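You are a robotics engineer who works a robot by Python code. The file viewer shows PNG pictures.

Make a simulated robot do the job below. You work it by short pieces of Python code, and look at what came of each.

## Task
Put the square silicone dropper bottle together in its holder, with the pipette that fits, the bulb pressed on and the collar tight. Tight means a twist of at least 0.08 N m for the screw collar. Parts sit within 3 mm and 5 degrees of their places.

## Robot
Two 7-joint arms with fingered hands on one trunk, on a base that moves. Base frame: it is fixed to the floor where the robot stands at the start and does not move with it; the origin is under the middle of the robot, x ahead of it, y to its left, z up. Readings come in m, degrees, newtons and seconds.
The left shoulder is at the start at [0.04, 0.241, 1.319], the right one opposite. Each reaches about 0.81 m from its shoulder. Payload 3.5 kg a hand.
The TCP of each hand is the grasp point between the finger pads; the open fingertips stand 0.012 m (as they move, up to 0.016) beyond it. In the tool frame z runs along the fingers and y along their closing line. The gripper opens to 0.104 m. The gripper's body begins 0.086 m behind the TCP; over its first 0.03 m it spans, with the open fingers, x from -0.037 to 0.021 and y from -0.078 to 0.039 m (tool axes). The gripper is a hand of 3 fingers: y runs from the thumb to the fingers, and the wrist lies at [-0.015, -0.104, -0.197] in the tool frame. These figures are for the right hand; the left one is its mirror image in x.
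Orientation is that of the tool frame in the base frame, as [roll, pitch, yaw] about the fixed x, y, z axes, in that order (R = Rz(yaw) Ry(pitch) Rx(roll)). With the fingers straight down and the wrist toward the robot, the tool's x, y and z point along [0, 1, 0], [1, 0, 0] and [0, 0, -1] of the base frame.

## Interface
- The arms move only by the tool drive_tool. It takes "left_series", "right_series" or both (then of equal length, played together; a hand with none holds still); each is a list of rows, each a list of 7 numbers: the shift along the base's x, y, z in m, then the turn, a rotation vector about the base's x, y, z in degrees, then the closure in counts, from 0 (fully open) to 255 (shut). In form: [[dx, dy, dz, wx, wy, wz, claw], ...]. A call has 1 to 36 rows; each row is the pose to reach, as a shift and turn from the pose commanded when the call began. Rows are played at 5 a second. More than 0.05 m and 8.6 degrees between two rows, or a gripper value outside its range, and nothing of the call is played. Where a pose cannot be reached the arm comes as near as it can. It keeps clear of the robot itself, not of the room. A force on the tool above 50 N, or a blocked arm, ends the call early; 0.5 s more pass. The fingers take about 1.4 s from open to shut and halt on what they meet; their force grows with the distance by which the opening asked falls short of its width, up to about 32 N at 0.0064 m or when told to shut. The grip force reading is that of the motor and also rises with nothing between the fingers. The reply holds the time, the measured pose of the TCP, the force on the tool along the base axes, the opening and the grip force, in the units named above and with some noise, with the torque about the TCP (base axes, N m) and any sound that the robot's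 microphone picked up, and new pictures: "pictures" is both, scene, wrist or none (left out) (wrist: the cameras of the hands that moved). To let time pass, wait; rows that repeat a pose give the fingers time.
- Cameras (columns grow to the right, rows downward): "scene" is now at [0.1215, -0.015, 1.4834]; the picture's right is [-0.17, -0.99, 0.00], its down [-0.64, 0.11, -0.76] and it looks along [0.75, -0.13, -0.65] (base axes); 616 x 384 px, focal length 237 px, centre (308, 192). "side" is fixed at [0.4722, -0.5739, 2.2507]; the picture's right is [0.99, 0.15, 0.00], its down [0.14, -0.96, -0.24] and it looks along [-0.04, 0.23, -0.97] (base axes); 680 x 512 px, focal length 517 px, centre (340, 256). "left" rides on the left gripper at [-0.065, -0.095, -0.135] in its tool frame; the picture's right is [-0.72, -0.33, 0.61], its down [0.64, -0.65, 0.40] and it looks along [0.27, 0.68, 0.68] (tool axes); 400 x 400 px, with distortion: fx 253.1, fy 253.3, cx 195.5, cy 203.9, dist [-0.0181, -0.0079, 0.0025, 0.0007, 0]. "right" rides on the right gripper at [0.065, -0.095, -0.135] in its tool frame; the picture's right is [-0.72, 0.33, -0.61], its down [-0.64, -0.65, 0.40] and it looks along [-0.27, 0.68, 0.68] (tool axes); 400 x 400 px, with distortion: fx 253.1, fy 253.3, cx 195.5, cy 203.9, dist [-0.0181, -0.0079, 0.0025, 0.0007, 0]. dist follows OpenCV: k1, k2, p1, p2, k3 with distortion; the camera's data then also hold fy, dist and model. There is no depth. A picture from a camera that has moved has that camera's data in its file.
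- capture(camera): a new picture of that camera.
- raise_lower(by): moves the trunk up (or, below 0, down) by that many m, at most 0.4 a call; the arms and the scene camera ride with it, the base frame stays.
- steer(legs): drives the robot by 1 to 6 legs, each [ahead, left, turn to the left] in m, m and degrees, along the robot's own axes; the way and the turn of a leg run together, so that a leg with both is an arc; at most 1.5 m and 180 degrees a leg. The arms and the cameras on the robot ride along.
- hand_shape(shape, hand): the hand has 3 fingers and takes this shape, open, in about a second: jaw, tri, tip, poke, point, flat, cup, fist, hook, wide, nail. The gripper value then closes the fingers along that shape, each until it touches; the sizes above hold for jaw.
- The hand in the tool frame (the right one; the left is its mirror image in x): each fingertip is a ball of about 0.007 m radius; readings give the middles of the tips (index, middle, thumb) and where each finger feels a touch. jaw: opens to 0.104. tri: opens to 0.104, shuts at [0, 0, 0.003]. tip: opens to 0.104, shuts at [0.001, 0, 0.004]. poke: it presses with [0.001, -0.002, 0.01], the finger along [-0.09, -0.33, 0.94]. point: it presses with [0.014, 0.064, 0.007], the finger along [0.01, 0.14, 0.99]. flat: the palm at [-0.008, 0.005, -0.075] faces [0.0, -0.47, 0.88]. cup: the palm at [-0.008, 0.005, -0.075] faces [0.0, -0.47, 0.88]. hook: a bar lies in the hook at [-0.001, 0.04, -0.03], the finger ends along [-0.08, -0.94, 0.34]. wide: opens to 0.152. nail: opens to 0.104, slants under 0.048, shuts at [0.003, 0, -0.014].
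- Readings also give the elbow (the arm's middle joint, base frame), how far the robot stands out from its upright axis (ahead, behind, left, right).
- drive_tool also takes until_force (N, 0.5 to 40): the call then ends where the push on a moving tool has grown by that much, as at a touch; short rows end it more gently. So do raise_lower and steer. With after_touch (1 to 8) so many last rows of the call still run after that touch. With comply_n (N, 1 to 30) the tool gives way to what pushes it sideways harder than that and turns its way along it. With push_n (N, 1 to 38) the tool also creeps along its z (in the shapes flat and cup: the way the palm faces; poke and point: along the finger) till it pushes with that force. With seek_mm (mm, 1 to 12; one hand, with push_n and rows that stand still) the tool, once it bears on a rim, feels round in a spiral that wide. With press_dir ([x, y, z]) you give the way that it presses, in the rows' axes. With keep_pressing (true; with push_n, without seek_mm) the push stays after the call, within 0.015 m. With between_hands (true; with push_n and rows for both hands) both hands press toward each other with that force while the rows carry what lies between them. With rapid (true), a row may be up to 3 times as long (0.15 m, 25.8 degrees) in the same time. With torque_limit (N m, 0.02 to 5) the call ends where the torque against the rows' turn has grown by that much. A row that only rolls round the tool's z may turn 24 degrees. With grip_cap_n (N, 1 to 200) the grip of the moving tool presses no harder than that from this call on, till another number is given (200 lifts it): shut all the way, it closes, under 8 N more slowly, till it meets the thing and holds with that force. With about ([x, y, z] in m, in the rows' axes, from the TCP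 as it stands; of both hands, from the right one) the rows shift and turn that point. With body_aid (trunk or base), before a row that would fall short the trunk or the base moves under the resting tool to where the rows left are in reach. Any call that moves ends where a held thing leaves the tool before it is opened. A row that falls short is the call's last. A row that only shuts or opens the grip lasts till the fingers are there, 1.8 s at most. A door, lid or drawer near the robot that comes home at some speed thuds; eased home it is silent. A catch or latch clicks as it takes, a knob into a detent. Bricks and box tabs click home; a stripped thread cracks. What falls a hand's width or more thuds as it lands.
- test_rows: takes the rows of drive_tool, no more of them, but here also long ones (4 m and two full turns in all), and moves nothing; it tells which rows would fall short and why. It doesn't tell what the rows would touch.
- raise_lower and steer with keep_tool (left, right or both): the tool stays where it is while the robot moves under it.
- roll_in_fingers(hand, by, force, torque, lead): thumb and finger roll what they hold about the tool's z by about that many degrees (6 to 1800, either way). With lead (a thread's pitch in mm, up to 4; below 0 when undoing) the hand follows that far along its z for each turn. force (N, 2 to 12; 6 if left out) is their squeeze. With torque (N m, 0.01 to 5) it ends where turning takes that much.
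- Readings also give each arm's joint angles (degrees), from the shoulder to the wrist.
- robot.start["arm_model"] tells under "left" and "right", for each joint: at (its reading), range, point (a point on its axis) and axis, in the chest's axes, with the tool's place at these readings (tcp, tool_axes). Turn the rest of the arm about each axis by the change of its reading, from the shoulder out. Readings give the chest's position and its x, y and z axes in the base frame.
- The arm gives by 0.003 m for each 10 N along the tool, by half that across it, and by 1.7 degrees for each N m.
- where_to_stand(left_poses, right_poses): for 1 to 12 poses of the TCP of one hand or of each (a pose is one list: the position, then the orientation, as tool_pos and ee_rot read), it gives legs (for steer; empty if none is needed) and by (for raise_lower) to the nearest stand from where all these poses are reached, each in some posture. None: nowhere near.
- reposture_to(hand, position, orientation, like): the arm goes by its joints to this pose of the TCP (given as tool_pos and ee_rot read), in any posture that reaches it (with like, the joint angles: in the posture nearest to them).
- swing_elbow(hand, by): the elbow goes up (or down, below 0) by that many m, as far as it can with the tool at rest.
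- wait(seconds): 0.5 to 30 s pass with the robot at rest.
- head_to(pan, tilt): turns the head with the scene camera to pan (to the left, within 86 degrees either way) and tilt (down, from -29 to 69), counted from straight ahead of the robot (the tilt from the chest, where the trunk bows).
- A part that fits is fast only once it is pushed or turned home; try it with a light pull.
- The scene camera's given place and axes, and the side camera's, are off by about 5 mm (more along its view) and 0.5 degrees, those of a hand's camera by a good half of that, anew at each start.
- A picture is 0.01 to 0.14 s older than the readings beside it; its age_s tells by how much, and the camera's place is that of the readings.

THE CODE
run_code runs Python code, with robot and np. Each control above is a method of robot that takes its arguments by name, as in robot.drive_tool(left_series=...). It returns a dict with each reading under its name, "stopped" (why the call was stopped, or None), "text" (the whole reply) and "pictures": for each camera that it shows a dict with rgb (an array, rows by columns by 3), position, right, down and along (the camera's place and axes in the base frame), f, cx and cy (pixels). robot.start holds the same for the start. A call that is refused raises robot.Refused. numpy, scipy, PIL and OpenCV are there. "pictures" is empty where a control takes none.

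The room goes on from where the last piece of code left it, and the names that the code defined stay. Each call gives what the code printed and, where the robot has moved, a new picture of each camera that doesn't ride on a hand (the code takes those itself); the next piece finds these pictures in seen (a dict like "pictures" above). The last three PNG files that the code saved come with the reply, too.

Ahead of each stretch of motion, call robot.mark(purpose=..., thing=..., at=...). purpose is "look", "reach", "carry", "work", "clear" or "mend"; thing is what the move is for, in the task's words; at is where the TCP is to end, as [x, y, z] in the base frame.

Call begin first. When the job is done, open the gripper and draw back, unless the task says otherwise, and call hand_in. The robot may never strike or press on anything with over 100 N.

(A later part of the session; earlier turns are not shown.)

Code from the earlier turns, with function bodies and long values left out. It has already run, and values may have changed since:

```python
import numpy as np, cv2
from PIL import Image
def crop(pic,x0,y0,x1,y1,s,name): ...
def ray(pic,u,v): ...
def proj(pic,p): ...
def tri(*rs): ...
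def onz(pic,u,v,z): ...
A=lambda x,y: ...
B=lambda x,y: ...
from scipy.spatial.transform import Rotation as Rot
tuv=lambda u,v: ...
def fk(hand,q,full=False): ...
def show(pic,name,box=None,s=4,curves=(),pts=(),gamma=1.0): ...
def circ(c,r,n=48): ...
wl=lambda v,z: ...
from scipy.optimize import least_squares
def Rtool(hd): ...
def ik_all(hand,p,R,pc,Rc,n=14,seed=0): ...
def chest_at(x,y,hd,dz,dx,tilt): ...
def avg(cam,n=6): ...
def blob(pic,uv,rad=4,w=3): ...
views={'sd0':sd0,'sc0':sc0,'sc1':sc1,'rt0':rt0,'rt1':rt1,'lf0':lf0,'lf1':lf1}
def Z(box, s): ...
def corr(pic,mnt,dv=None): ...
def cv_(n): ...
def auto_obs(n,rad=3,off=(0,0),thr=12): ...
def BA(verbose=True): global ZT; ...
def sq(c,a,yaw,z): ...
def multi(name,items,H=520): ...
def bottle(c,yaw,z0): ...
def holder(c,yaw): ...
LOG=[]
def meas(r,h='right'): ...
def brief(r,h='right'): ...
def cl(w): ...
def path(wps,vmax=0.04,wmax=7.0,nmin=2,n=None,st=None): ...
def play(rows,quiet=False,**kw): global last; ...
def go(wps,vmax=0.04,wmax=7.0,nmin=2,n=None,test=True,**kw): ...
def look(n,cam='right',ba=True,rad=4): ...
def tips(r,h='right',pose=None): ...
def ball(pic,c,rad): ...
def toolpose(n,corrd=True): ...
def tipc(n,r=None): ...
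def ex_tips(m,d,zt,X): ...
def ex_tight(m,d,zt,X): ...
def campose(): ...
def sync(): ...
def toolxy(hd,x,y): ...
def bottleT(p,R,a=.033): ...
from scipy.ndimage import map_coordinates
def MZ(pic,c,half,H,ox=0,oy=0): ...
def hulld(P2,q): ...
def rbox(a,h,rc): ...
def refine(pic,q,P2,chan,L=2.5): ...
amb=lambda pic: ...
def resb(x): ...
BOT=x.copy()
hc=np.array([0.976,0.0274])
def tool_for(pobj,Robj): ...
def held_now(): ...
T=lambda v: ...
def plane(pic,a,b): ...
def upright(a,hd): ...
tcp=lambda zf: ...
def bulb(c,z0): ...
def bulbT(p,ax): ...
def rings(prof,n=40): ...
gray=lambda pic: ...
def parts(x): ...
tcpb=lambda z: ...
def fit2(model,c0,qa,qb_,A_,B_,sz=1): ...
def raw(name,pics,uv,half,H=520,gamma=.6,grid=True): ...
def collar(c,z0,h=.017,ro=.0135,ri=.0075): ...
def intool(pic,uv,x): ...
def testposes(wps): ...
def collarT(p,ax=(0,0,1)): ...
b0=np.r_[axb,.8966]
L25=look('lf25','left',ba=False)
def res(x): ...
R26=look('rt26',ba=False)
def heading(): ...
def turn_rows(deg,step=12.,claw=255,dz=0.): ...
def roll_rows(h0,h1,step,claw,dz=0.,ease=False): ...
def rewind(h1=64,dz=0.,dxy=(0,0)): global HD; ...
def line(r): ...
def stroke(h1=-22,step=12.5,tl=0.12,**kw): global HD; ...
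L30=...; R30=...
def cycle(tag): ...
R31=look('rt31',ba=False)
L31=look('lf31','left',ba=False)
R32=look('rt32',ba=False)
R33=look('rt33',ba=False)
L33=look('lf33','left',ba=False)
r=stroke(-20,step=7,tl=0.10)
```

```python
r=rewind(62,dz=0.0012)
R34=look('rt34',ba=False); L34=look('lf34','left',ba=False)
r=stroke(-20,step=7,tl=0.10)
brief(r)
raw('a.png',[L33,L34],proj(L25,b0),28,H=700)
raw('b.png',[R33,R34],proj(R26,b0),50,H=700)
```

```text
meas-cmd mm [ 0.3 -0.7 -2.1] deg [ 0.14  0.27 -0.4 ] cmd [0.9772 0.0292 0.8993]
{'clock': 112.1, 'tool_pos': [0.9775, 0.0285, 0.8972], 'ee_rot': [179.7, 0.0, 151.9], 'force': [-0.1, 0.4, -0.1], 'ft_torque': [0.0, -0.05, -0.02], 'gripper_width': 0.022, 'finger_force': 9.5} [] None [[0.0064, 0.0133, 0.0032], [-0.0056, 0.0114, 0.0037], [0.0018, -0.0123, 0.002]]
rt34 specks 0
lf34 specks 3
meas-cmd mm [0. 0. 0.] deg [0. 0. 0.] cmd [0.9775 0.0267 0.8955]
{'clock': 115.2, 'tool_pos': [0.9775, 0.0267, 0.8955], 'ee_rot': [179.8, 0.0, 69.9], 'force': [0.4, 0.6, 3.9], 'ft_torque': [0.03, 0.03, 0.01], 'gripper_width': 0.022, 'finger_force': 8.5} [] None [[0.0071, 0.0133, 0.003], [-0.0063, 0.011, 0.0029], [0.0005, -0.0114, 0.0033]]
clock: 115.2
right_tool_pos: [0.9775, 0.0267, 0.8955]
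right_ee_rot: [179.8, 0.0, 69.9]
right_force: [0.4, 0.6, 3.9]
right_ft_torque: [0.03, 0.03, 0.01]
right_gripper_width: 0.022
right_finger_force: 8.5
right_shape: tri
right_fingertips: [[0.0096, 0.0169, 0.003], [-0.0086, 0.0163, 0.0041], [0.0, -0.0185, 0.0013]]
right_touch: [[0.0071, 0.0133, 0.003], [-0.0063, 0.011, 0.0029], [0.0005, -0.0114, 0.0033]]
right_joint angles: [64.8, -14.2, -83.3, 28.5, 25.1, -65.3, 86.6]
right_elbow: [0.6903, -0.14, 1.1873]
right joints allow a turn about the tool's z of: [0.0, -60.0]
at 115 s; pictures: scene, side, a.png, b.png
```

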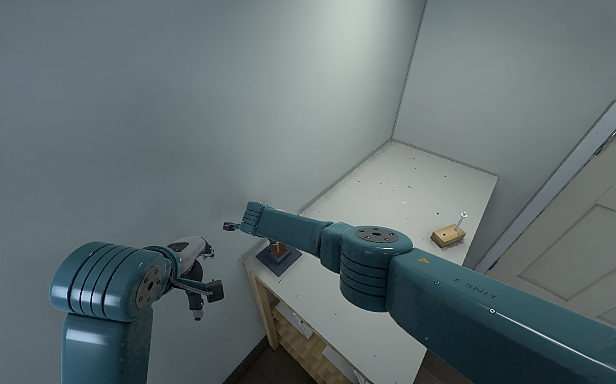

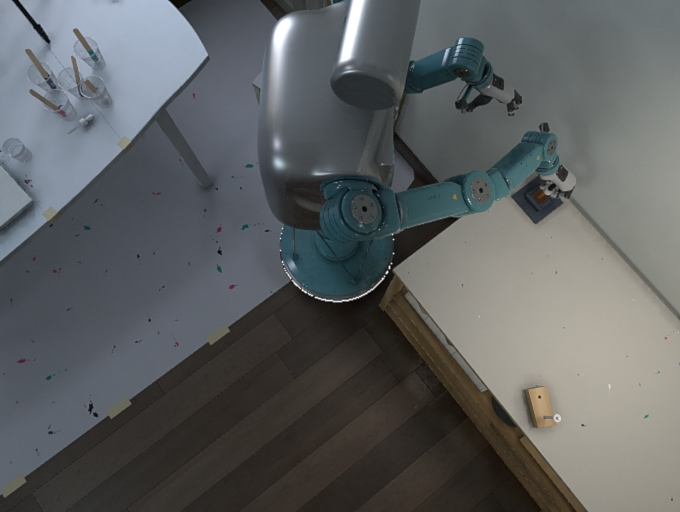

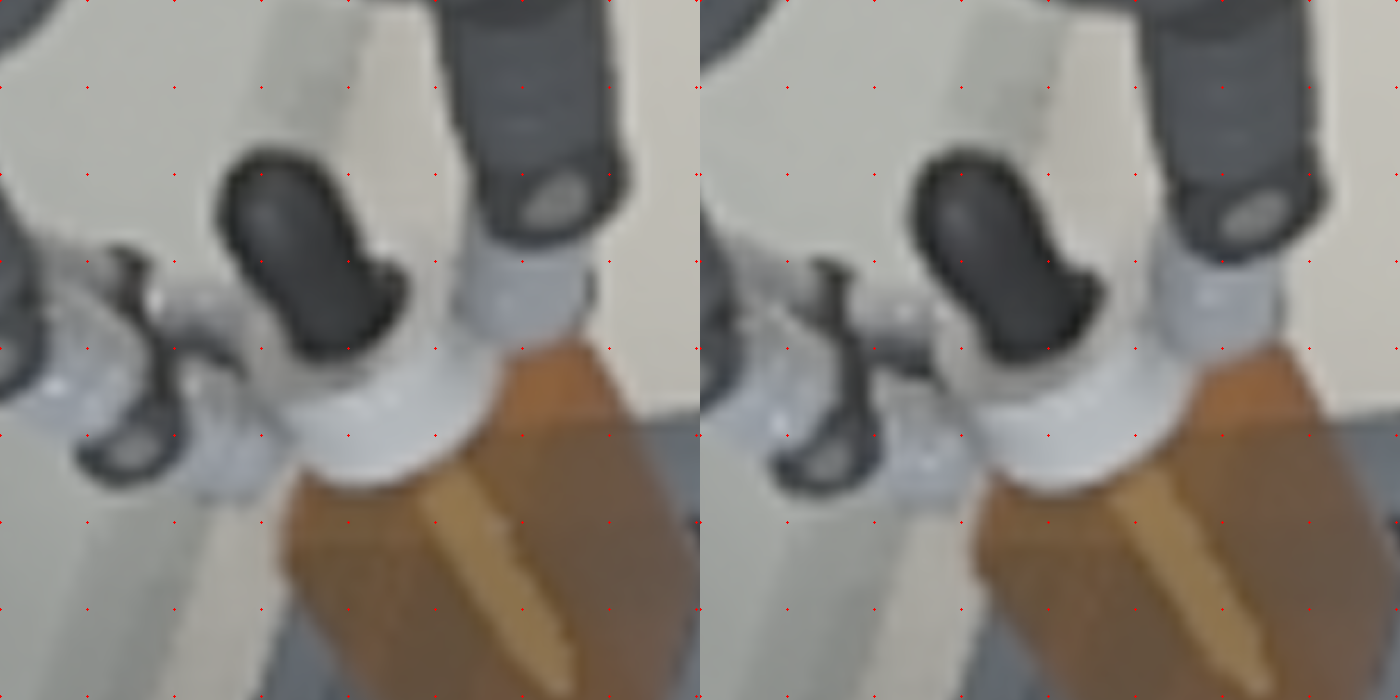

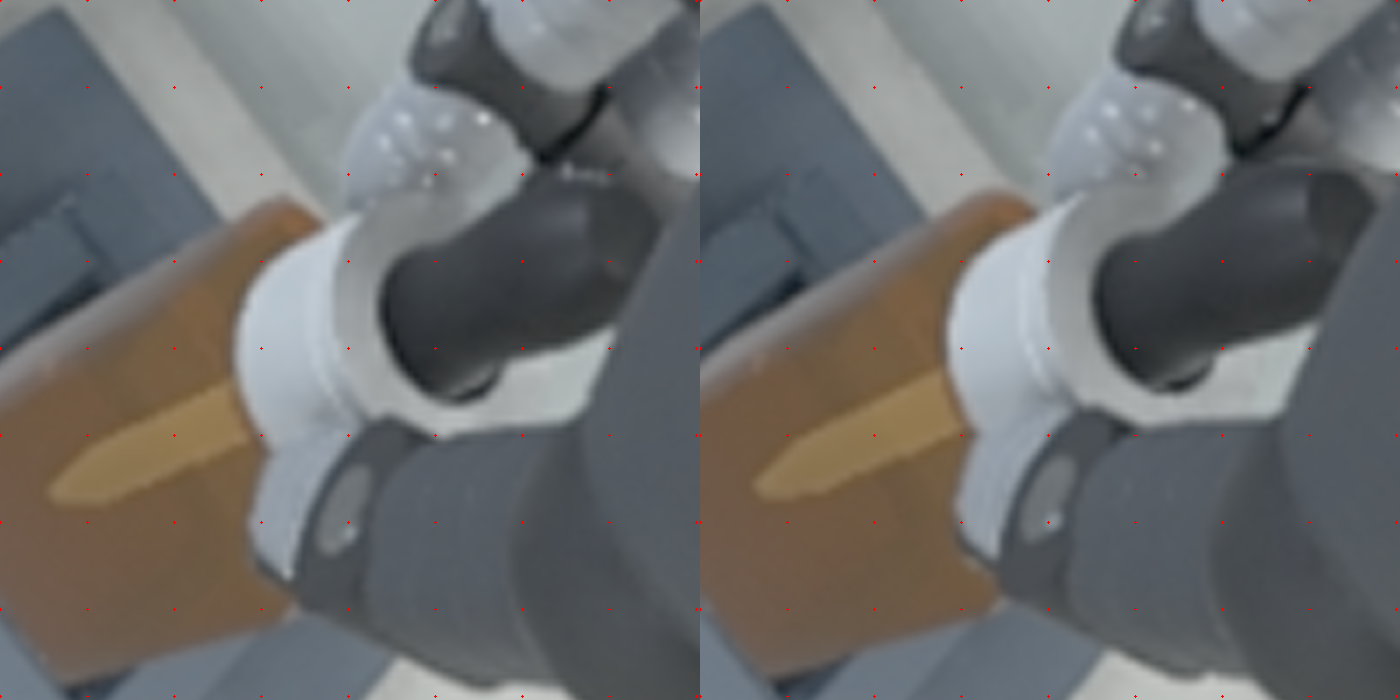

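```python
def prof(pic,p0,p1,chan,w=2,n=400):
    p0=np.array(p0);p1=np.array(p1); d=(p1-p0)/np.linalg.norm(p1-p0); nn=np.array([-d[1],d[0]]); t=np.linspace(0,np.linalg.norm(p1-p0),n)
    v=np.mean([map_coordinates(chan,[(p0+k*nn+np.outer(t,d))[:,1],(p0+k*nn+np.outer(t,d))[:,0]],order=3) for k in np.linspace(-w,w,5)],0); return t,v
def edge(t,v,lo,hi,sg):
    g=sg*np.gradient(v); g[(t<lo)|(t>hi)]=0; g=np.maximum(g-.5*g.max(),0); return (g@t)/g.sum()
a0=proj(L25,b0+[0,0,.05]); a1=proj(L25,b0-[0,0,.04]); sc_=np.linalg.norm(a1-a0)/90; print('px per mm',sc_)
for n in ['lf25','lf26','lf28','lf30','lf31','lf33','lf34']:
    pic=views[n]; t,v=prof(pic,a0,a1,pic['f32'][...,2],w=1.5)
    e1=edge(t,v,0,12,-1); e2=edge(t,v,12,27,1); e3=edge(t,v,25,40,-1)
    print(n,np.round([e1,e2,e3],2),'hole-top mm',round((e2-e1)/sc_,2),'skirt-top mm',round((e3-e1)/sc_,2))
```

```text
px per mm 0.4778236897433461
lf25 [ 7.8  22.51 31.49] hole-top mm 30.78 skirt-top mm 49.57
lf26 [ 8.13 22.79 33.4 ] hole-top mm 30.68 skirt-top mm 52.89
lf28 [ 7.54 24.75 34.97] hole-top mm 36.04 skirt-top mm 57.42
lf30 [ 7.98 25.38 35.62] hole-top mm 36.43 skirt-top mm 57.86
lf31 [ 8.27 26.27 36.33] hole-top mm 37.67 skirt-top mm 58.73
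lf33 [ 7.96 26.31 36.34] hole-top mm 38.39 skirt-top mm 59.39
lf34 [ 7.53 26.29 36.38] hole-top mm 39.25 skirt-top mm 60.38
at 115 s; pictures: none, as the robot has not moved
```

```python
r=rewind(62,dz=0.0025,dxy=(-0.0006,0.0005))
R35=look('rt35',ba=False); L35=look('lf35','left',ba=False)
r=stroke(-20,step=6,tl=0.10)
brief(r)
def adv(n):
    pic=views[n]; t,v=prof(pic,a0,a1,pic['f32'][...,2],w=1.5)
    e1=edge(t,v,0,12,-1); e2=edge(t,v,12,30,1); e3=edge(t,v,25,40,-1)
    print(n,np.round([e1,e2,e3],2),'hole-top mm',round((e2-e1)/sc_,2),'skirt-top mm',round((e3-e1)/sc_,2))
adv('lf35')
```

```text
meas-cmd mm [-0.8  0.1 -2.5] deg [ 0.22 -0.23  0.  ] cmd [0.9773 0.0288 0.898 ]
{'clock': 118.8, 'tool_pos': [0.9765, 0.0289, 0.8955], 'ee_rot': [179.5, 0.1, 151.9], 'force': [0.5, 0.8, 1.6], 'ft_torque': [-0.01, 0.0, -0.03], 'gripper_width': 0.022, 'finger_force': 4.5} [] None [[0.0056, 0.0099, 0.0043], None, [0.0001, -0.015, 0.0021]]
rt35 specks 0
lf35 specks 3
meas-cmd mm [0. 0. 0.] deg [0. 0. 0.] cmd [0.977  0.0299 0.8954]
{'clock': 121.3, 'tool_pos': [0.977, 0.0299, 0.8954], 'ee_rot': [179.4, 0.0, 116.2], 'force': [0.6, 0.4, 0.5], 'ft_torque': [0.02, 0.03, 0.12], 'gripper_width': 0.0206, 'finger_force': 9.1} [] stopped in row 7 (right hand): the torque grew by the amount asked; the commanded pose is now the measured one [[0.0055, 0.0118, 0.0027], [-0.0069, 0.0106, 0.0042], [-0.0009, -0.0133, 0.0024]]
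clock: 121.3
right_tool_pos: [0.977, 0.0299, 0.8954]
right_ee_rot: [179.4, 0.0, 116.2]
right_force: [0.6, 0.4, 0.5]
right_ft_torque: [0.02, 0.03, 0.12]
right_gripper_width: 0.0206
right_finger_force: 9.1
right_shape: tri
right_fingertips: [[0.0092, 0.0151, 0.0031], [-0.0096, 0.0159, 0.0042], [-0.0017, -0.0183, 0.0021]]
right_touch: [[0.0055, 0.0118, 0.0027], [-0.0069, 0.0106, 0.0042], [-0.0009, -0.0133, 0.0024]]
right_joint angles: [66.5, 4.6, -89.0, 51.3, 42.4, -42.5, 45.3]
right_elbow: [0.7203, -0.2339, 1.1824]
right joints allow a turn about the tool's z of: [50.0, -20.0]
stopped in row 7 (right hand): the torque grew by the amount asked; the commanded pose is now the measured one
STOPPED: stopped in row 7 (right hand): the torque grew by the amount asked; the commanded pose is now the measured one
lf35 [ 8.12 27.83 37.16] hole-top mm 41.26 skirt-top mm 60.78
at 121 s; pictures: scene, side
```

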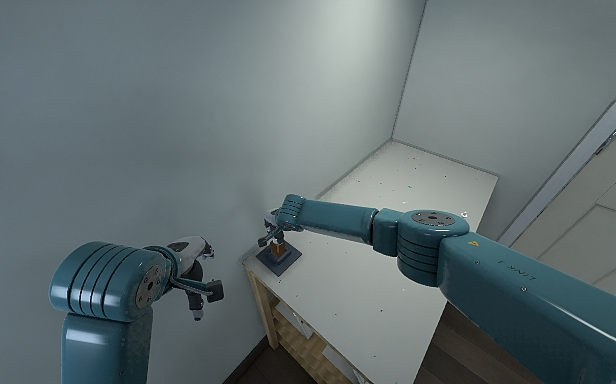

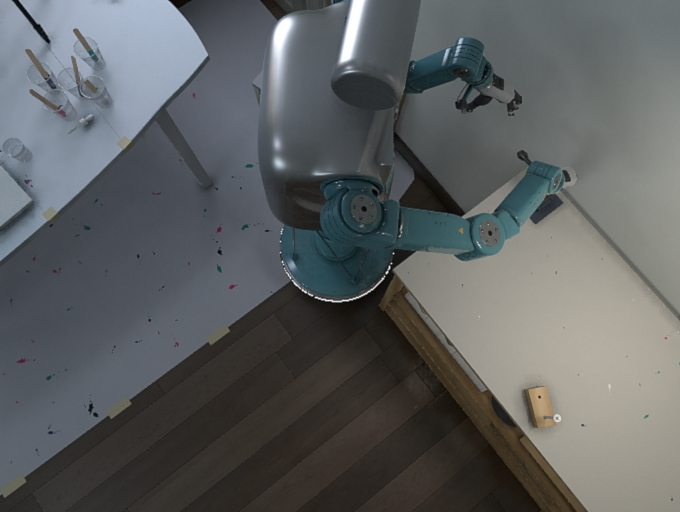

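```python
r=robot.wait(seconds=0.5); last=r; brief(r)
R36=look('rt36',ba=False); L36=look('lf36','left',ba=False)
multi('a.png',[(R36,b0-[0,0,.02],70,[],.7),(L36,b0-[0,0,.03],50,[],.7)],H=800)
print('free-air z torque so far',np.mean([x[2]['right_ft_torque'][2] for x in LOG[:20]]),np.std([x[2]['right_ft_torque'][2] for x in LOG[:20]]))
```

```text
clock: 121.8
right_tool_pos: [0.977, 0.0299, 0.8954]
right_ee_rot: [179.5, 0.0, 116.2]
right_force: [0.3, 0.7, 0.6]
right_mean force: [0.12, 0.51, 0.51]
right_ft_torque: [-0.04, -0.03, 0.12]
right_gripper_width: 0.02
right_finger_force: 9.6
right_shape: tri
right_fingertips: [[0.0092, 0.0151, 0.0031], [-0.0096, 0.0159, 0.0042], [-0.0016, -0.0174, 0.0028]]
right_touch: [[0.0052, 0.0116, 0.0032], [-0.0059, 0.011, 0.0039], [-0.0012, -0.0134, 0.0026]]
right_joint angles: [66.5, 4.5, -88.9, 51.3, 42.4, -42.6, 45.2]
right_elbow: [0.7203, -0.2339, 1.1824]
rt36 specks 3
lf36 specks 2
free-air z torque so far -0.007000000000000001 0.020760539492026695
at 122 s; pictures: scene, side, a.png
```

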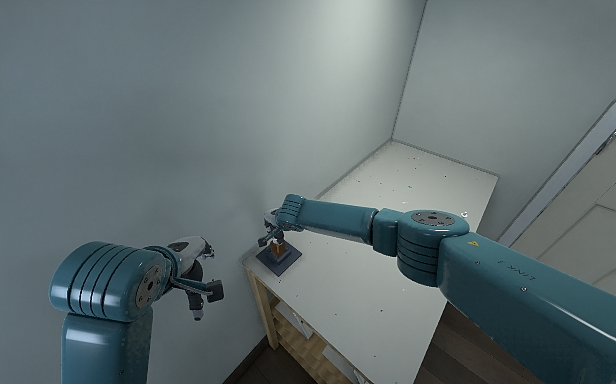

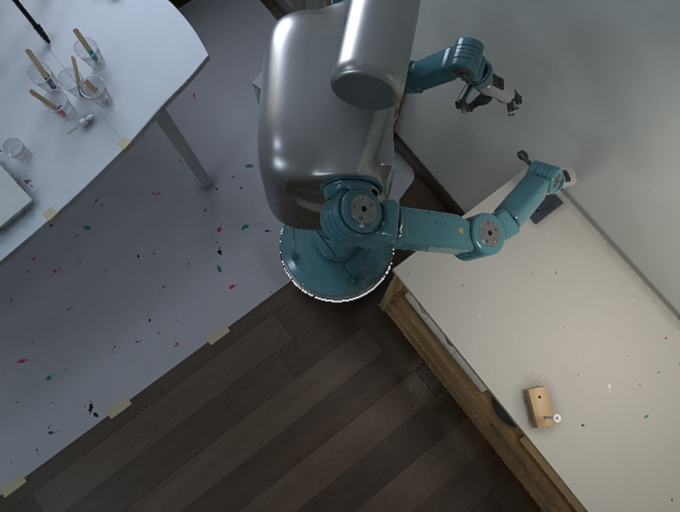

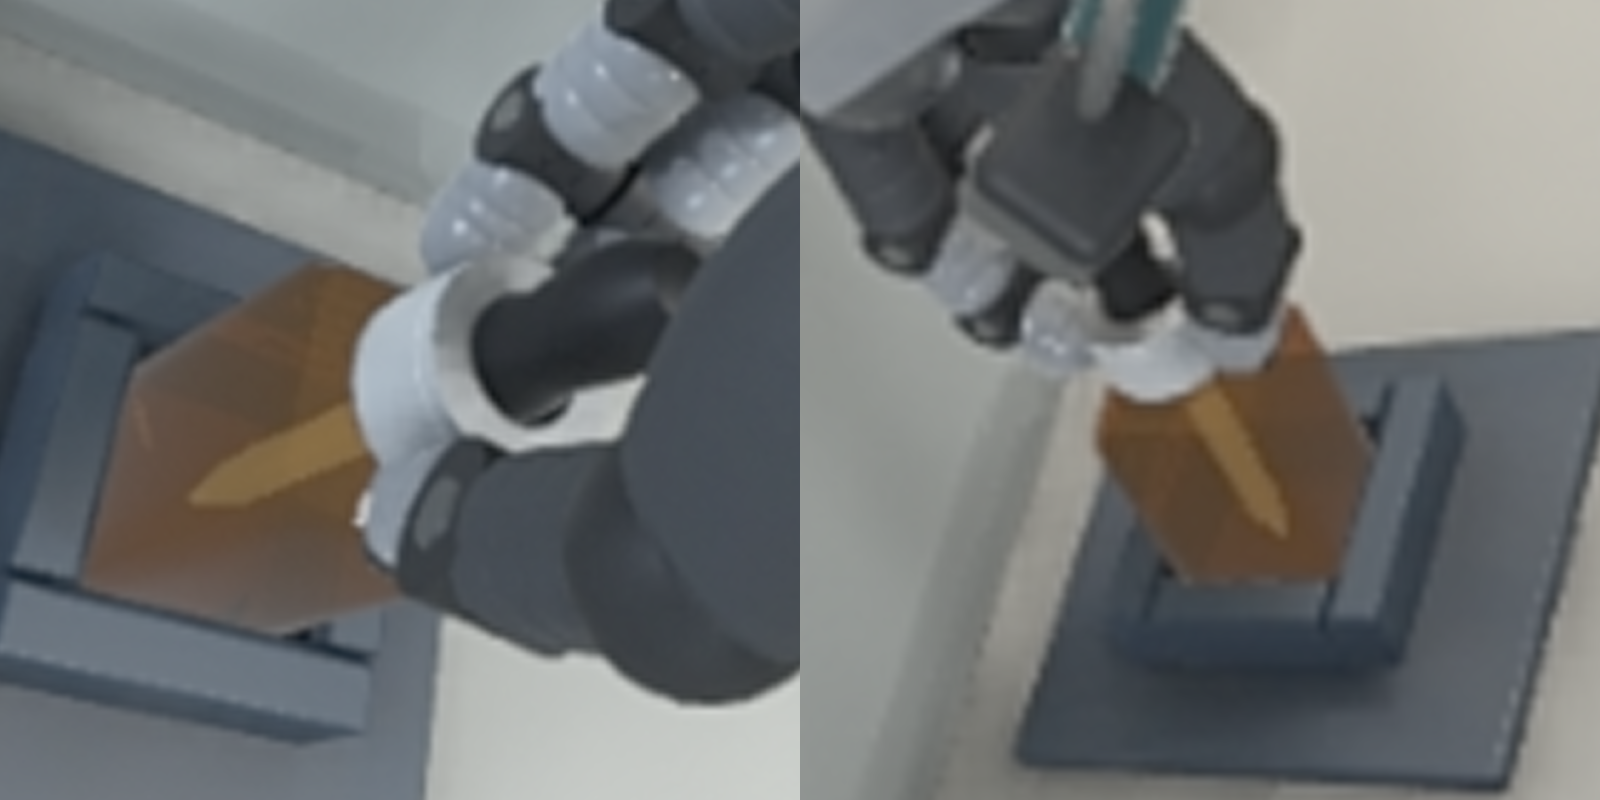

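```python
z36=MZ(R36,b0-[0,0,.02],70,800); zl36=MZ(L36,b0-[0,0,.03],50,800,800)
M0=rbox(BOT[0],BOT[1],BOT[2]); pb0=np.array([0.9765,0.028,0.809]); Mw=pb0+Rot.from_euler('z',45,degrees=True).apply(M0)
qR=refine(R36,np.array([z36(*a) for a in [(160,353),(210,322),(260,292),(295,270),(350,270),(385,281),(305,630),(345,615),(385,601)]]),proj(R36,Mw),amb(R36),2)
qL=refine(L36,np.array([zl36(*a) for a in [(1110,480),(1135,522),(1158,560),(1100,410),(1310,325),(1335,375),(1360,425)]]),proj(L36,Mw),amb(L36),2)
def res(x):
    Mh=x[:3]+(Rot.from_rotvec([x[3],x[4],0])*Rot.from_euler('z',x[5])).apply(M0)
    return np.r_[hulld(proj(R36,Mh),qR)[0]/.3,hulld(proj(L36,Mh),qL)[0]/.3,(x[2]-.809)/.001,x[3:5]/.03]
s_=least_squares(res,np.r_[pb0,0,0,np.radians(45)],x_scale=[.001]*3+[.02]*3); x=s_.x
print(x[:3],np.degrees(x[3:]),np.round(s_.fun,1),np.degrees(np.sqrt(np.diag(np.linalg.inv(s_.jac.T@s_.jac)))[3:]))
# holder edges in the same picture
for a,b in [((12,580),(360,667)),((0,660),(330,735))]:
    p=onz(R36,*z36(*a),.828); q=onz(R36,*z36(*b),.828); print('rim edge',np.degrees(np.arctan2(*(q-p)[1::-1])))
p=onz(L36,*zl36(1017,752),.808); q=onz(L36,*zl36(1500,772),.808); print('plate edge',np.degrees(np.arctan2(*(q-p)[1::-1])))
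Rf=Rot.from_rotvec([x[3],x[4],0])*Rot.from_euler('z',x[5])
cu=bottleT(x[:3],Rf,.0335)[:2]+[sq(hc,.059,45.7,.828),sq(hc,.036,45.7,.828)]
multi('a.png',[(R36,b0-[0,0,.035],75,cu,.7),(L36,b0-[0,0,.04],45,cu,.7)],H=800)
```

```text
[0.9738 0.028  0.81  ] [ 0.4679  1.0758 40.1013] [ 0.3 -0.4  0.4 -0.3 -1.3  1.2  0.9 -0.3 -0.  -0.1  0.4  1.2  1.   0.4
  0.   0.5  1.   0.3  0.6] [0.3734 1.3692 2.362 ]
rim edge -45.25486577987195
rim edge -45.51068069972572
plate edge -134.32279722634755
at 122 s; pictures: a.png
```

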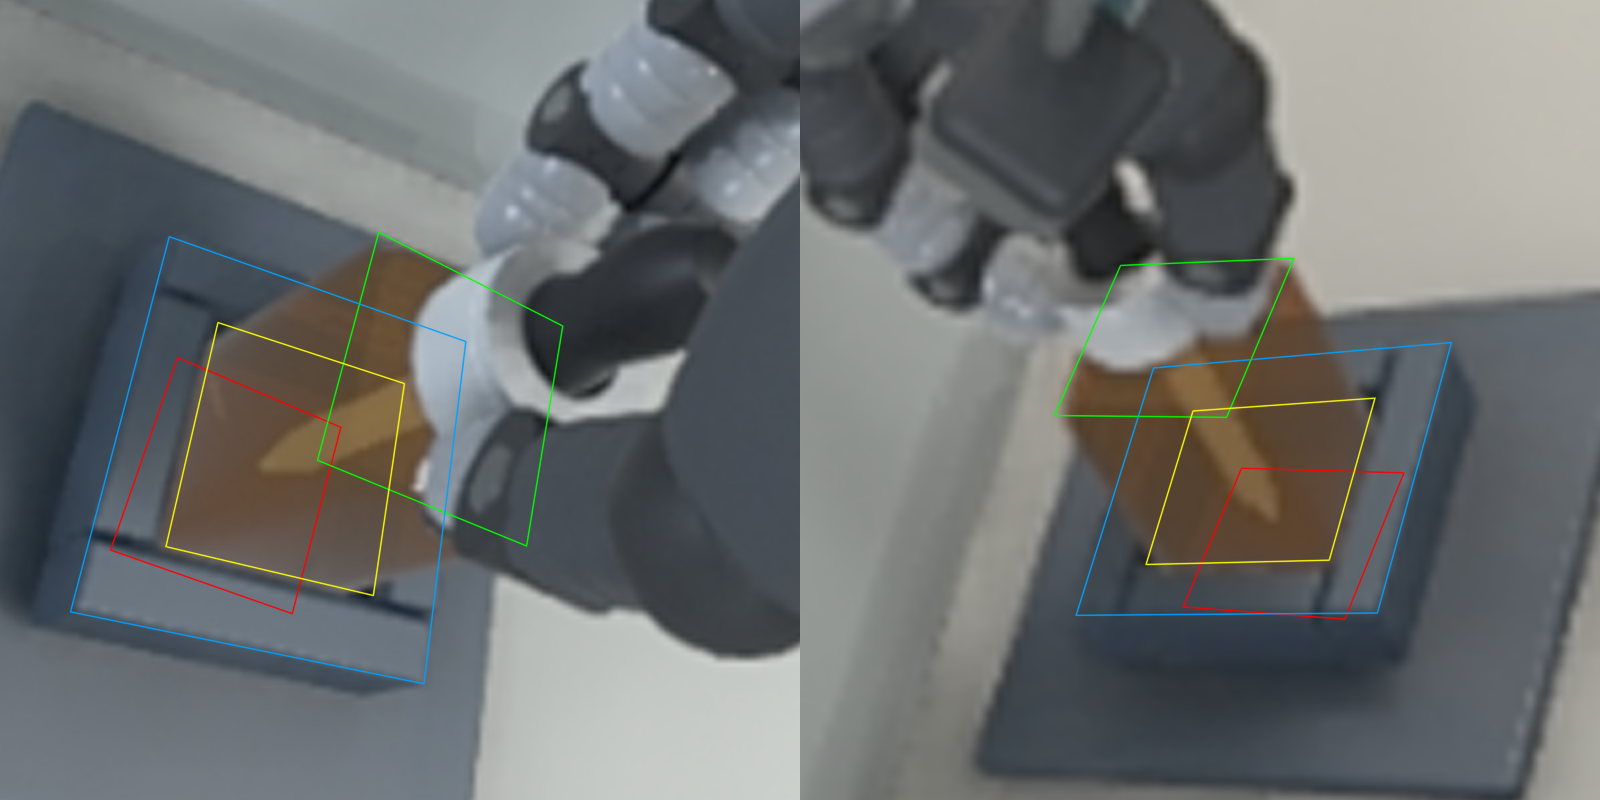

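```python
def enh(pic,c,half,H=560,curves=(),lo=30,hi=170,ch=None):
    uv=proj(pic,np.array(c)); s=H/(2*half); x0,y0=uv-half
    M=np.array([[s,0,-x0*s],[0,s,-y0*s]])
    im=cv2.warpAffine(pic['f32'].astype(np.float32),M,(H,H),flags=cv2.INTER_CUBIC)
    g=im[...,0]; g=(np.clip((g-lo)/(hi-lo),0,1)*255).astype(np.uint8); im=cv2.cvtColor(g,cv2.COLOR_GRAY2RGB)
    cols=[(255,0,0),(0,255,0),(0,160,255)]
    for i,cu in enumerate(curves):
        q=(proj(pic,np.array(cu))-np.array([x0,y0]))*s
        cv2.polylines(im,[np.round(q*16).astype(np.int32)],False,cols[i%3],1,cv2.LINE_AA,4)
    return im
c=[.976,.028,.862]
Image.fromarray(np.vstack([np.hstack([enh(cv_(n),c,20,lo=40,hi=130) for n in ns]) for ns in (['lf6','lf21','lf24'],['lf28','lf34','lf36'])])).save('a.png')
Image.fromarray(np.hstack([enh(cv_(n),c,52,H=750,lo=30,hi=130) for n in ['rt20','rt36']])).save('b.png')
```

```text
at 122 s; pictures: a.png, b.png
```

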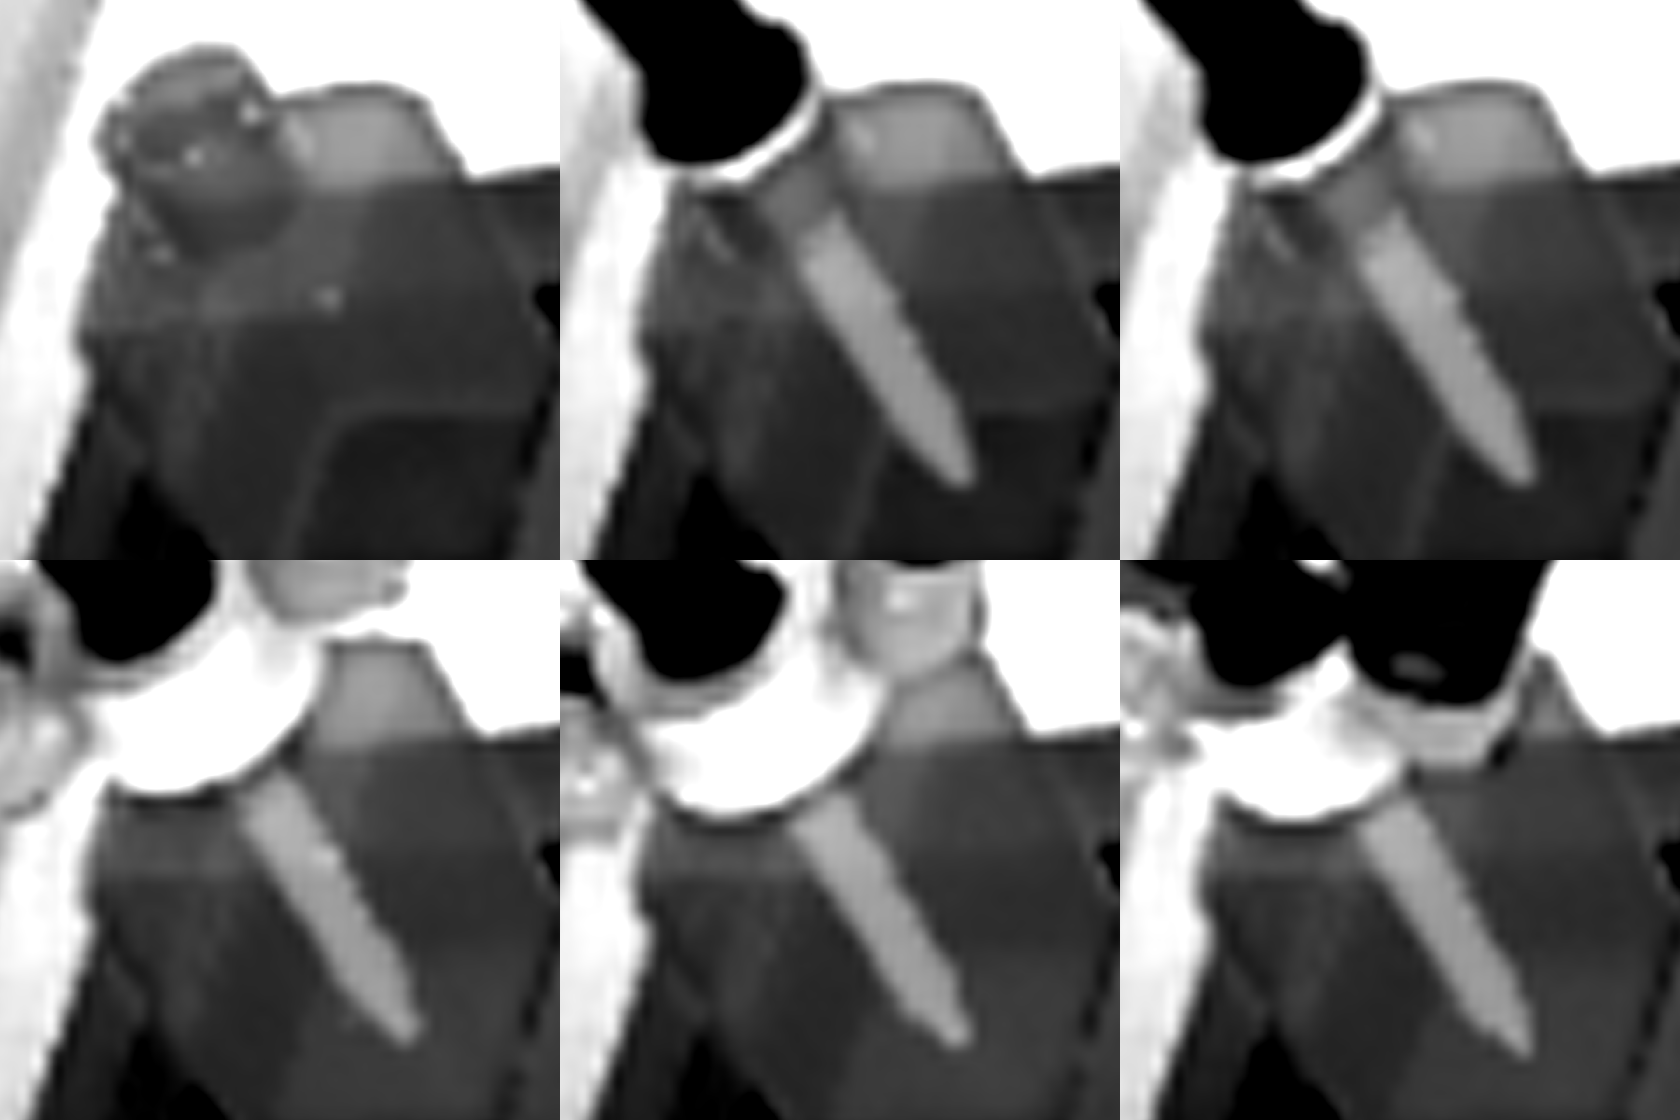

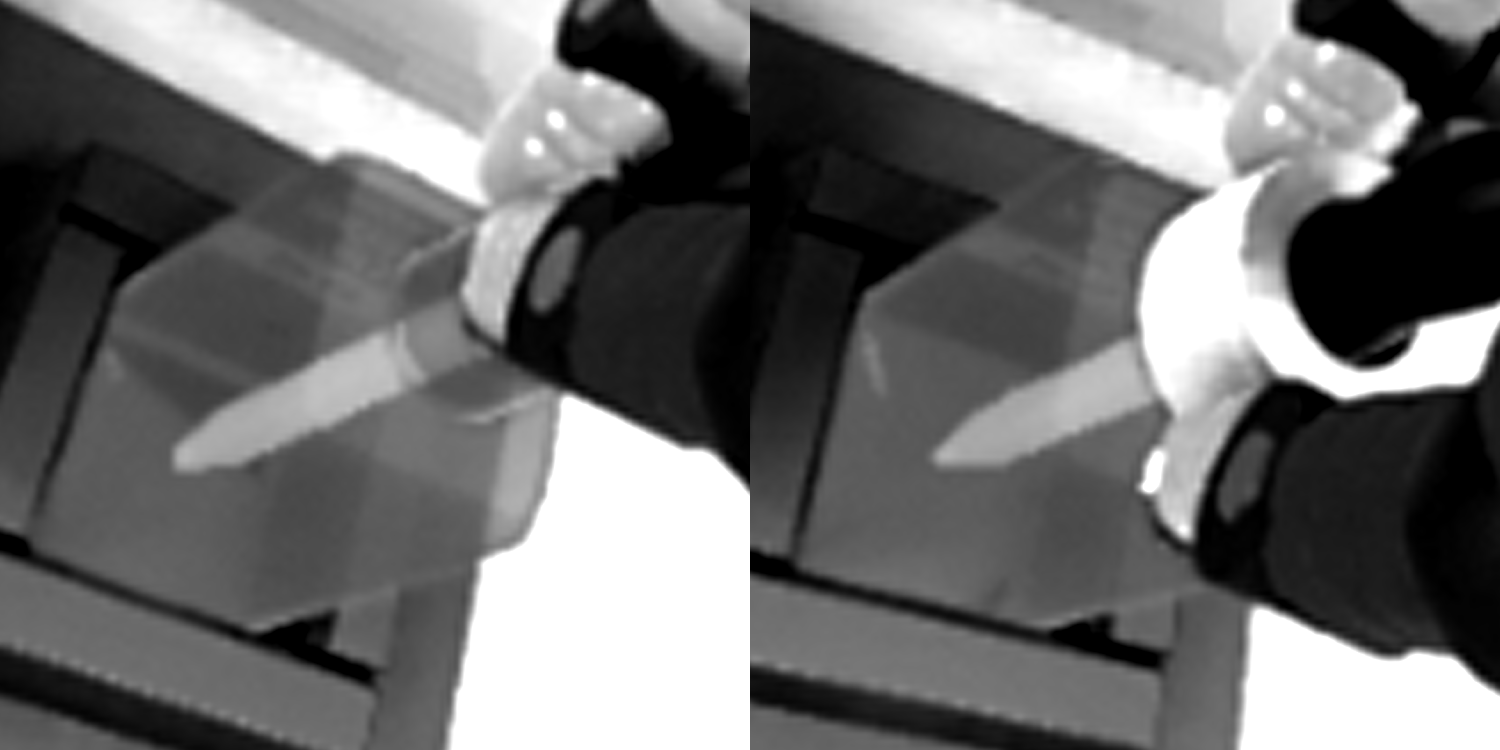

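```python
def shoulder_yaw(n,xs=None,verbose=True):
    pic=cv_(n); uv=proj(pic,np.array(c)); s=14.; P_=[]
    ch=cv2.GaussianBlur(pic['f32'][...,0].astype(np.float32),(0,0),0.4)
    for xz in (xs if xs is not None else np.arange(115,235,8)):
        u=uv[0]-20+xz/s; vs=uv[1]-20+np.linspace(285,355,60)/s
        v=map_coordinates(ch,[vs,np.full_like(vs,u)],order=3); g=-np.gradient(v); g[:6]=0; g[-4:]=0; g=np.maximum(g-.6*g.max(),0)
        P_.append(onz(pic,u,(g@vs)/g.sum(),.8745)[:2])
    P_=np.array(P_); e=np.array([np.cos(np.radians(45.7)),np.sin(np.radians(45.7))]); f=np.array([-e[1],e[0]])
    a,b=(P_-hc)@e,(P_-hc)@f; k=np.polyfit(a,b,1); print(n,'twist deg',round(np.degrees(np.arctan(k[0])),1),'offset mm',round(k[1]*1000,1),'rms',np.round(np.std(b-np.polyval(k,a))*1000,2))
for n in ['lf6','lf11','lf14','lf21','lf24','lf28','lf30','lf31','lf33','lf34','lf35','lf36']: shoulder_yaw(n)
```

```text
lf6 twist deg 3.6 offset mm 14.5 rms 0.46
lf11 twist deg 3.4 offset mm 14.3 rms 0.32
lf14 twist deg 1.9 offset mm 14.9 rms 0.54
lf21 twist deg 4.2 offset mm 14.1 rms 0.54
lf24 twist deg 3.6 offset mm 14.1 rms 0.53
lf28 twist deg -5.0 offset mm 14.1 rms 0.07
lf30 twist deg 4.3 offset mm 14.0 rms 0.35
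lf31 twist deg -5.6 offset mm 14.0 rms 0.19
lf33 twist deg -5.5 offset mm 14.0 rms 0.21
lf34 twist deg -6.3 offset mm 14.2 rms 0.08
lf35 twist deg 0.7 offset mm 13.9 rms 0.51
lf36 twist deg -6.2 offset mm 14.1 rms 0.17
at 122 s; pictures: none, as the robot has not moved
```

```python
robot.mark(purpose='work',thing='square bottle',at=[0.9765,0.0295,0.8954])
HD=26.2
rows=roll_rows(HD,HD+8,2.0,255)
r=play(rows,quiet=True,torque_limit=0.17); line(r); HD=r['right_ee_rot'][2]-90; print(r['right_fingertips'])
R37=look('rt37',ba=False); L37=look('lf37','left',ba=False)
shoulder_yaw('lf37')
Image.fromarray(np.hstack([enh(cv_(n),c,20,lo=40,hi=130) for n in ['lf24','lf36','lf37']])).save('a.png')
multi('b.png',[(R37,b0-[0,0,.035],75,[],.7),(L37,b0-[0,0,.04],45,[],.7)],H=800)
```

```text
meas-cmd mm [-0.8 -1.5  0.7] deg [-0.33  0.14 -0.3 ] cmd [0.977  0.0301 0.8954]
{'clock': 123.1, 'tool_pos': [0.9762, 0.0286, 0.8961], 'ee_rot': [179.7, 0.2, 123.9], 'force': [0.4, 0.2, 0.3], 'ft_torque': [-0.01, 0.05, 0.07], 'gripper_width': 0.0195, 'finger_force': 9.1} [] None [[0.0058, 0.0117, 0.0031], [-0.006, 0.0095, 0.0045], [0.0016, -0.0132, 0.0024]]
[[0.0098, 0.0165, 0.0022], [-0.0093, 0.0152, 0.0041], [0.0004, -0.0176, 0.0025]]
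rt37 specks 4
lf37 specks 2
lf37 twist deg 2.9 offset mm 13.9 rms 0.44
at 123 s; pictures: scene, side, a.png, b.png
```

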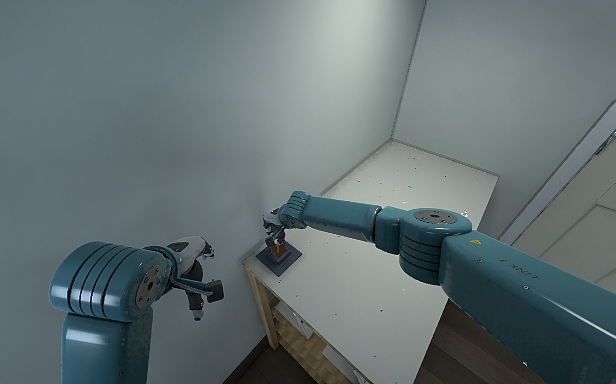

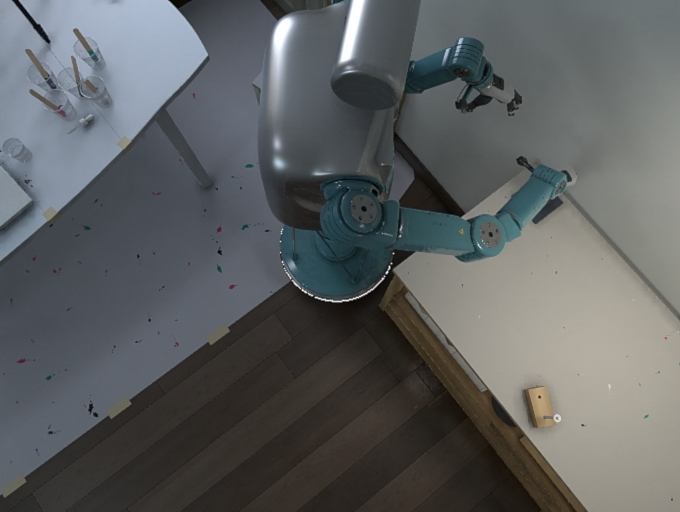

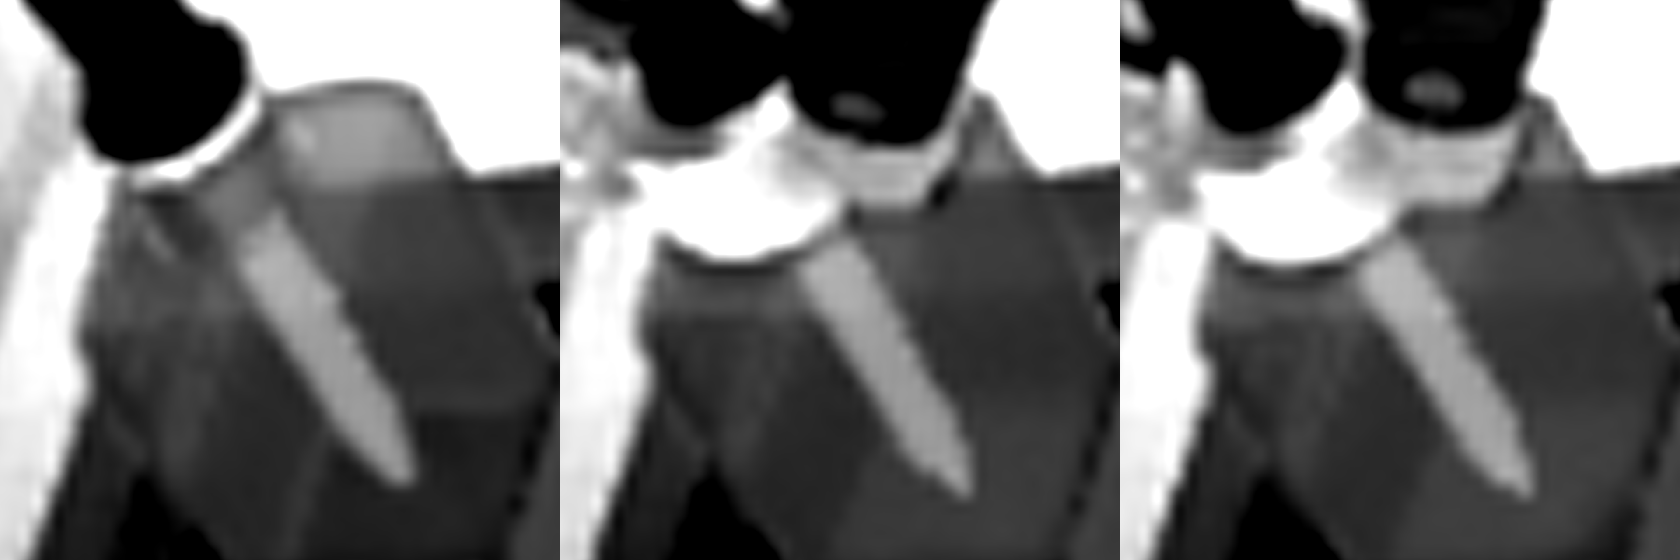

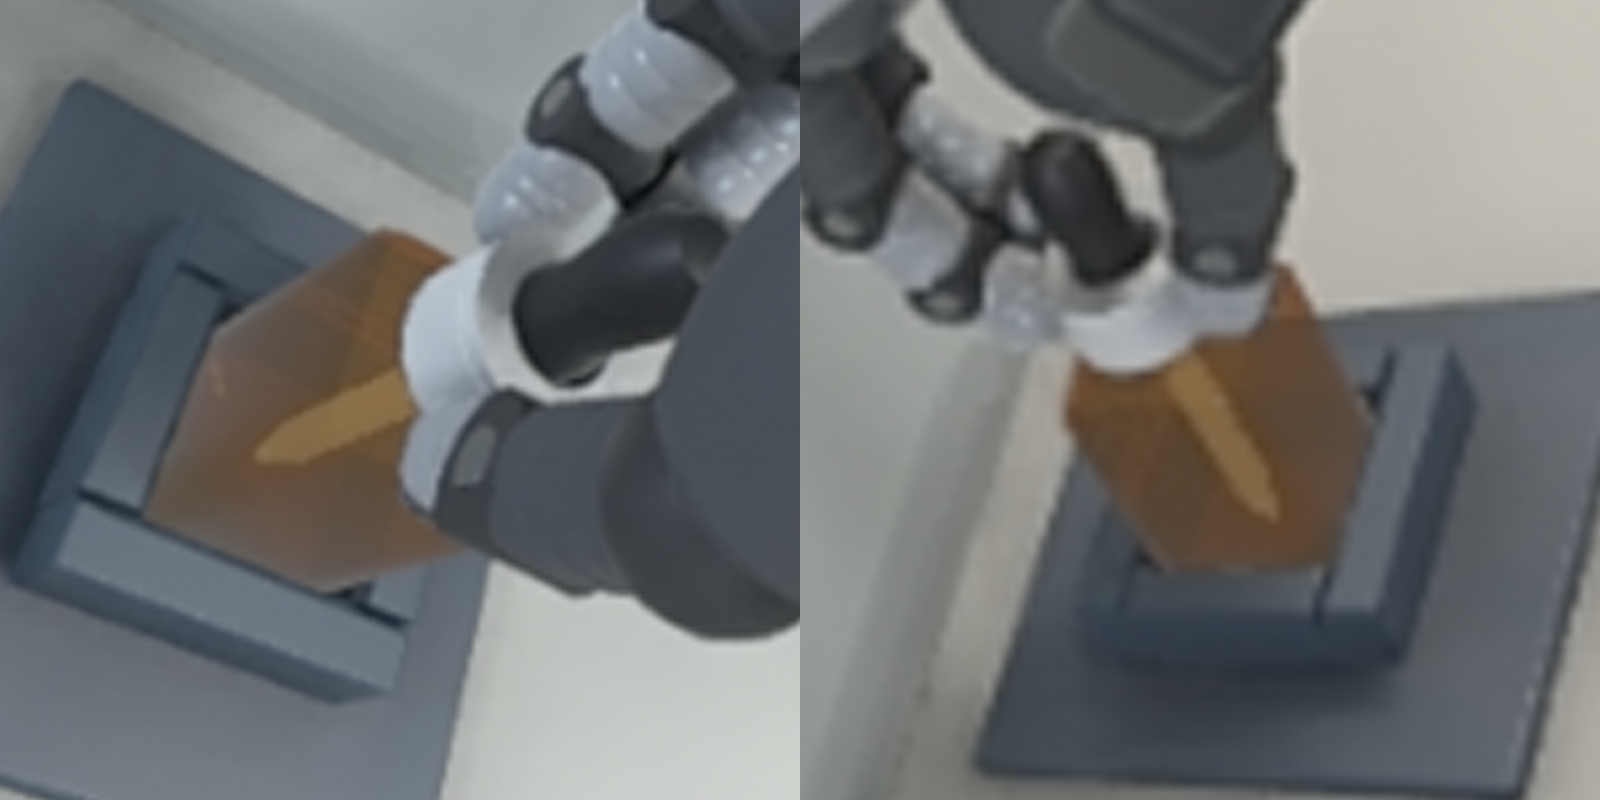

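```python
z37=MZ(R37,b0-[0,0,.035],75,800); zl37=MZ(L37,b0-[0,0,.04],45,800,800)
qR=refine(R37,np.array([z37(*a) for a in [(245,311),(290,283),(335,255),(360,240),(410,235),(425,244),(440,254),(365,580),(410,566),(450,553)]]),proj(R37,Mw),amb(R37),2)
qL=refine(L37,np.array([zl37(*a) for a in [(1080,450),(1110,495),(1140,540),(1068,385),(1298,282),(1325,335),(1355,390)]]),proj(L37,Mw),amb(L37),2)
def fitb(A_,qa,B_,qb_):
    def res(x):
        Mh=x[:3]+(Rot.from_rotvec([x[3],x[4],0])*Rot.from_euler('z',x[5])).apply(M0)
        return np.r_[hulld(proj(A_,Mh),qa)[0]/.3,hulld(proj(B_,Mh),qb_)[0]/.3,(x[2]-.809)/.001,x[3:5]/.03]
    s_=least_squares(res,np.r_[pb0,0,0,np.radians(45)],x_scale=[.001]*3+[.02]*3); x=s_.x
    print(x[:3],np.degrees(x[3:]),np.round(s_.fun,1),np.degrees(np.sqrt(np.diag(np.linalg.inv(s_.jac.T@s_.jac)))[3:])); return x
x=fitb(R37,qR,L37,qL)
cs=lambda y:[sq([.9765,.028],.0335,y,.8745)]
Image.fromarray(np.hstack([enh(cv_(n),c,45,H=560,lo=30,hi=130) for n in ['rt20','rt36','rt37']])).save('a.png')
def amb_im(pic,c,half,H=560):
    q=dict(pic); a=amb(pic); q['f32']=np.dstack([a,a,a]); return enh(q,c,half,H,lo=-20,hi=90)
Image.fromarray(np.hstack([amb_im(cv_(n),c,45) for n in ['rt20','rt36','rt37']])).save('b.png')
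```

```text
[0.9724 0.0288 0.8124] [ 0.176   1.291  43.1978] [ 0.7  0.3  0.7  1.2 -0.5  0.6  1.9 -0.9 -0.8  0.1 -2.  -1.3 -1.  -1.2
  2.7  1.4  2.   3.4  0.1  0.8] [0.3777 1.3047 2.2649]
at 123 s; pictures: a.png, b.png
```

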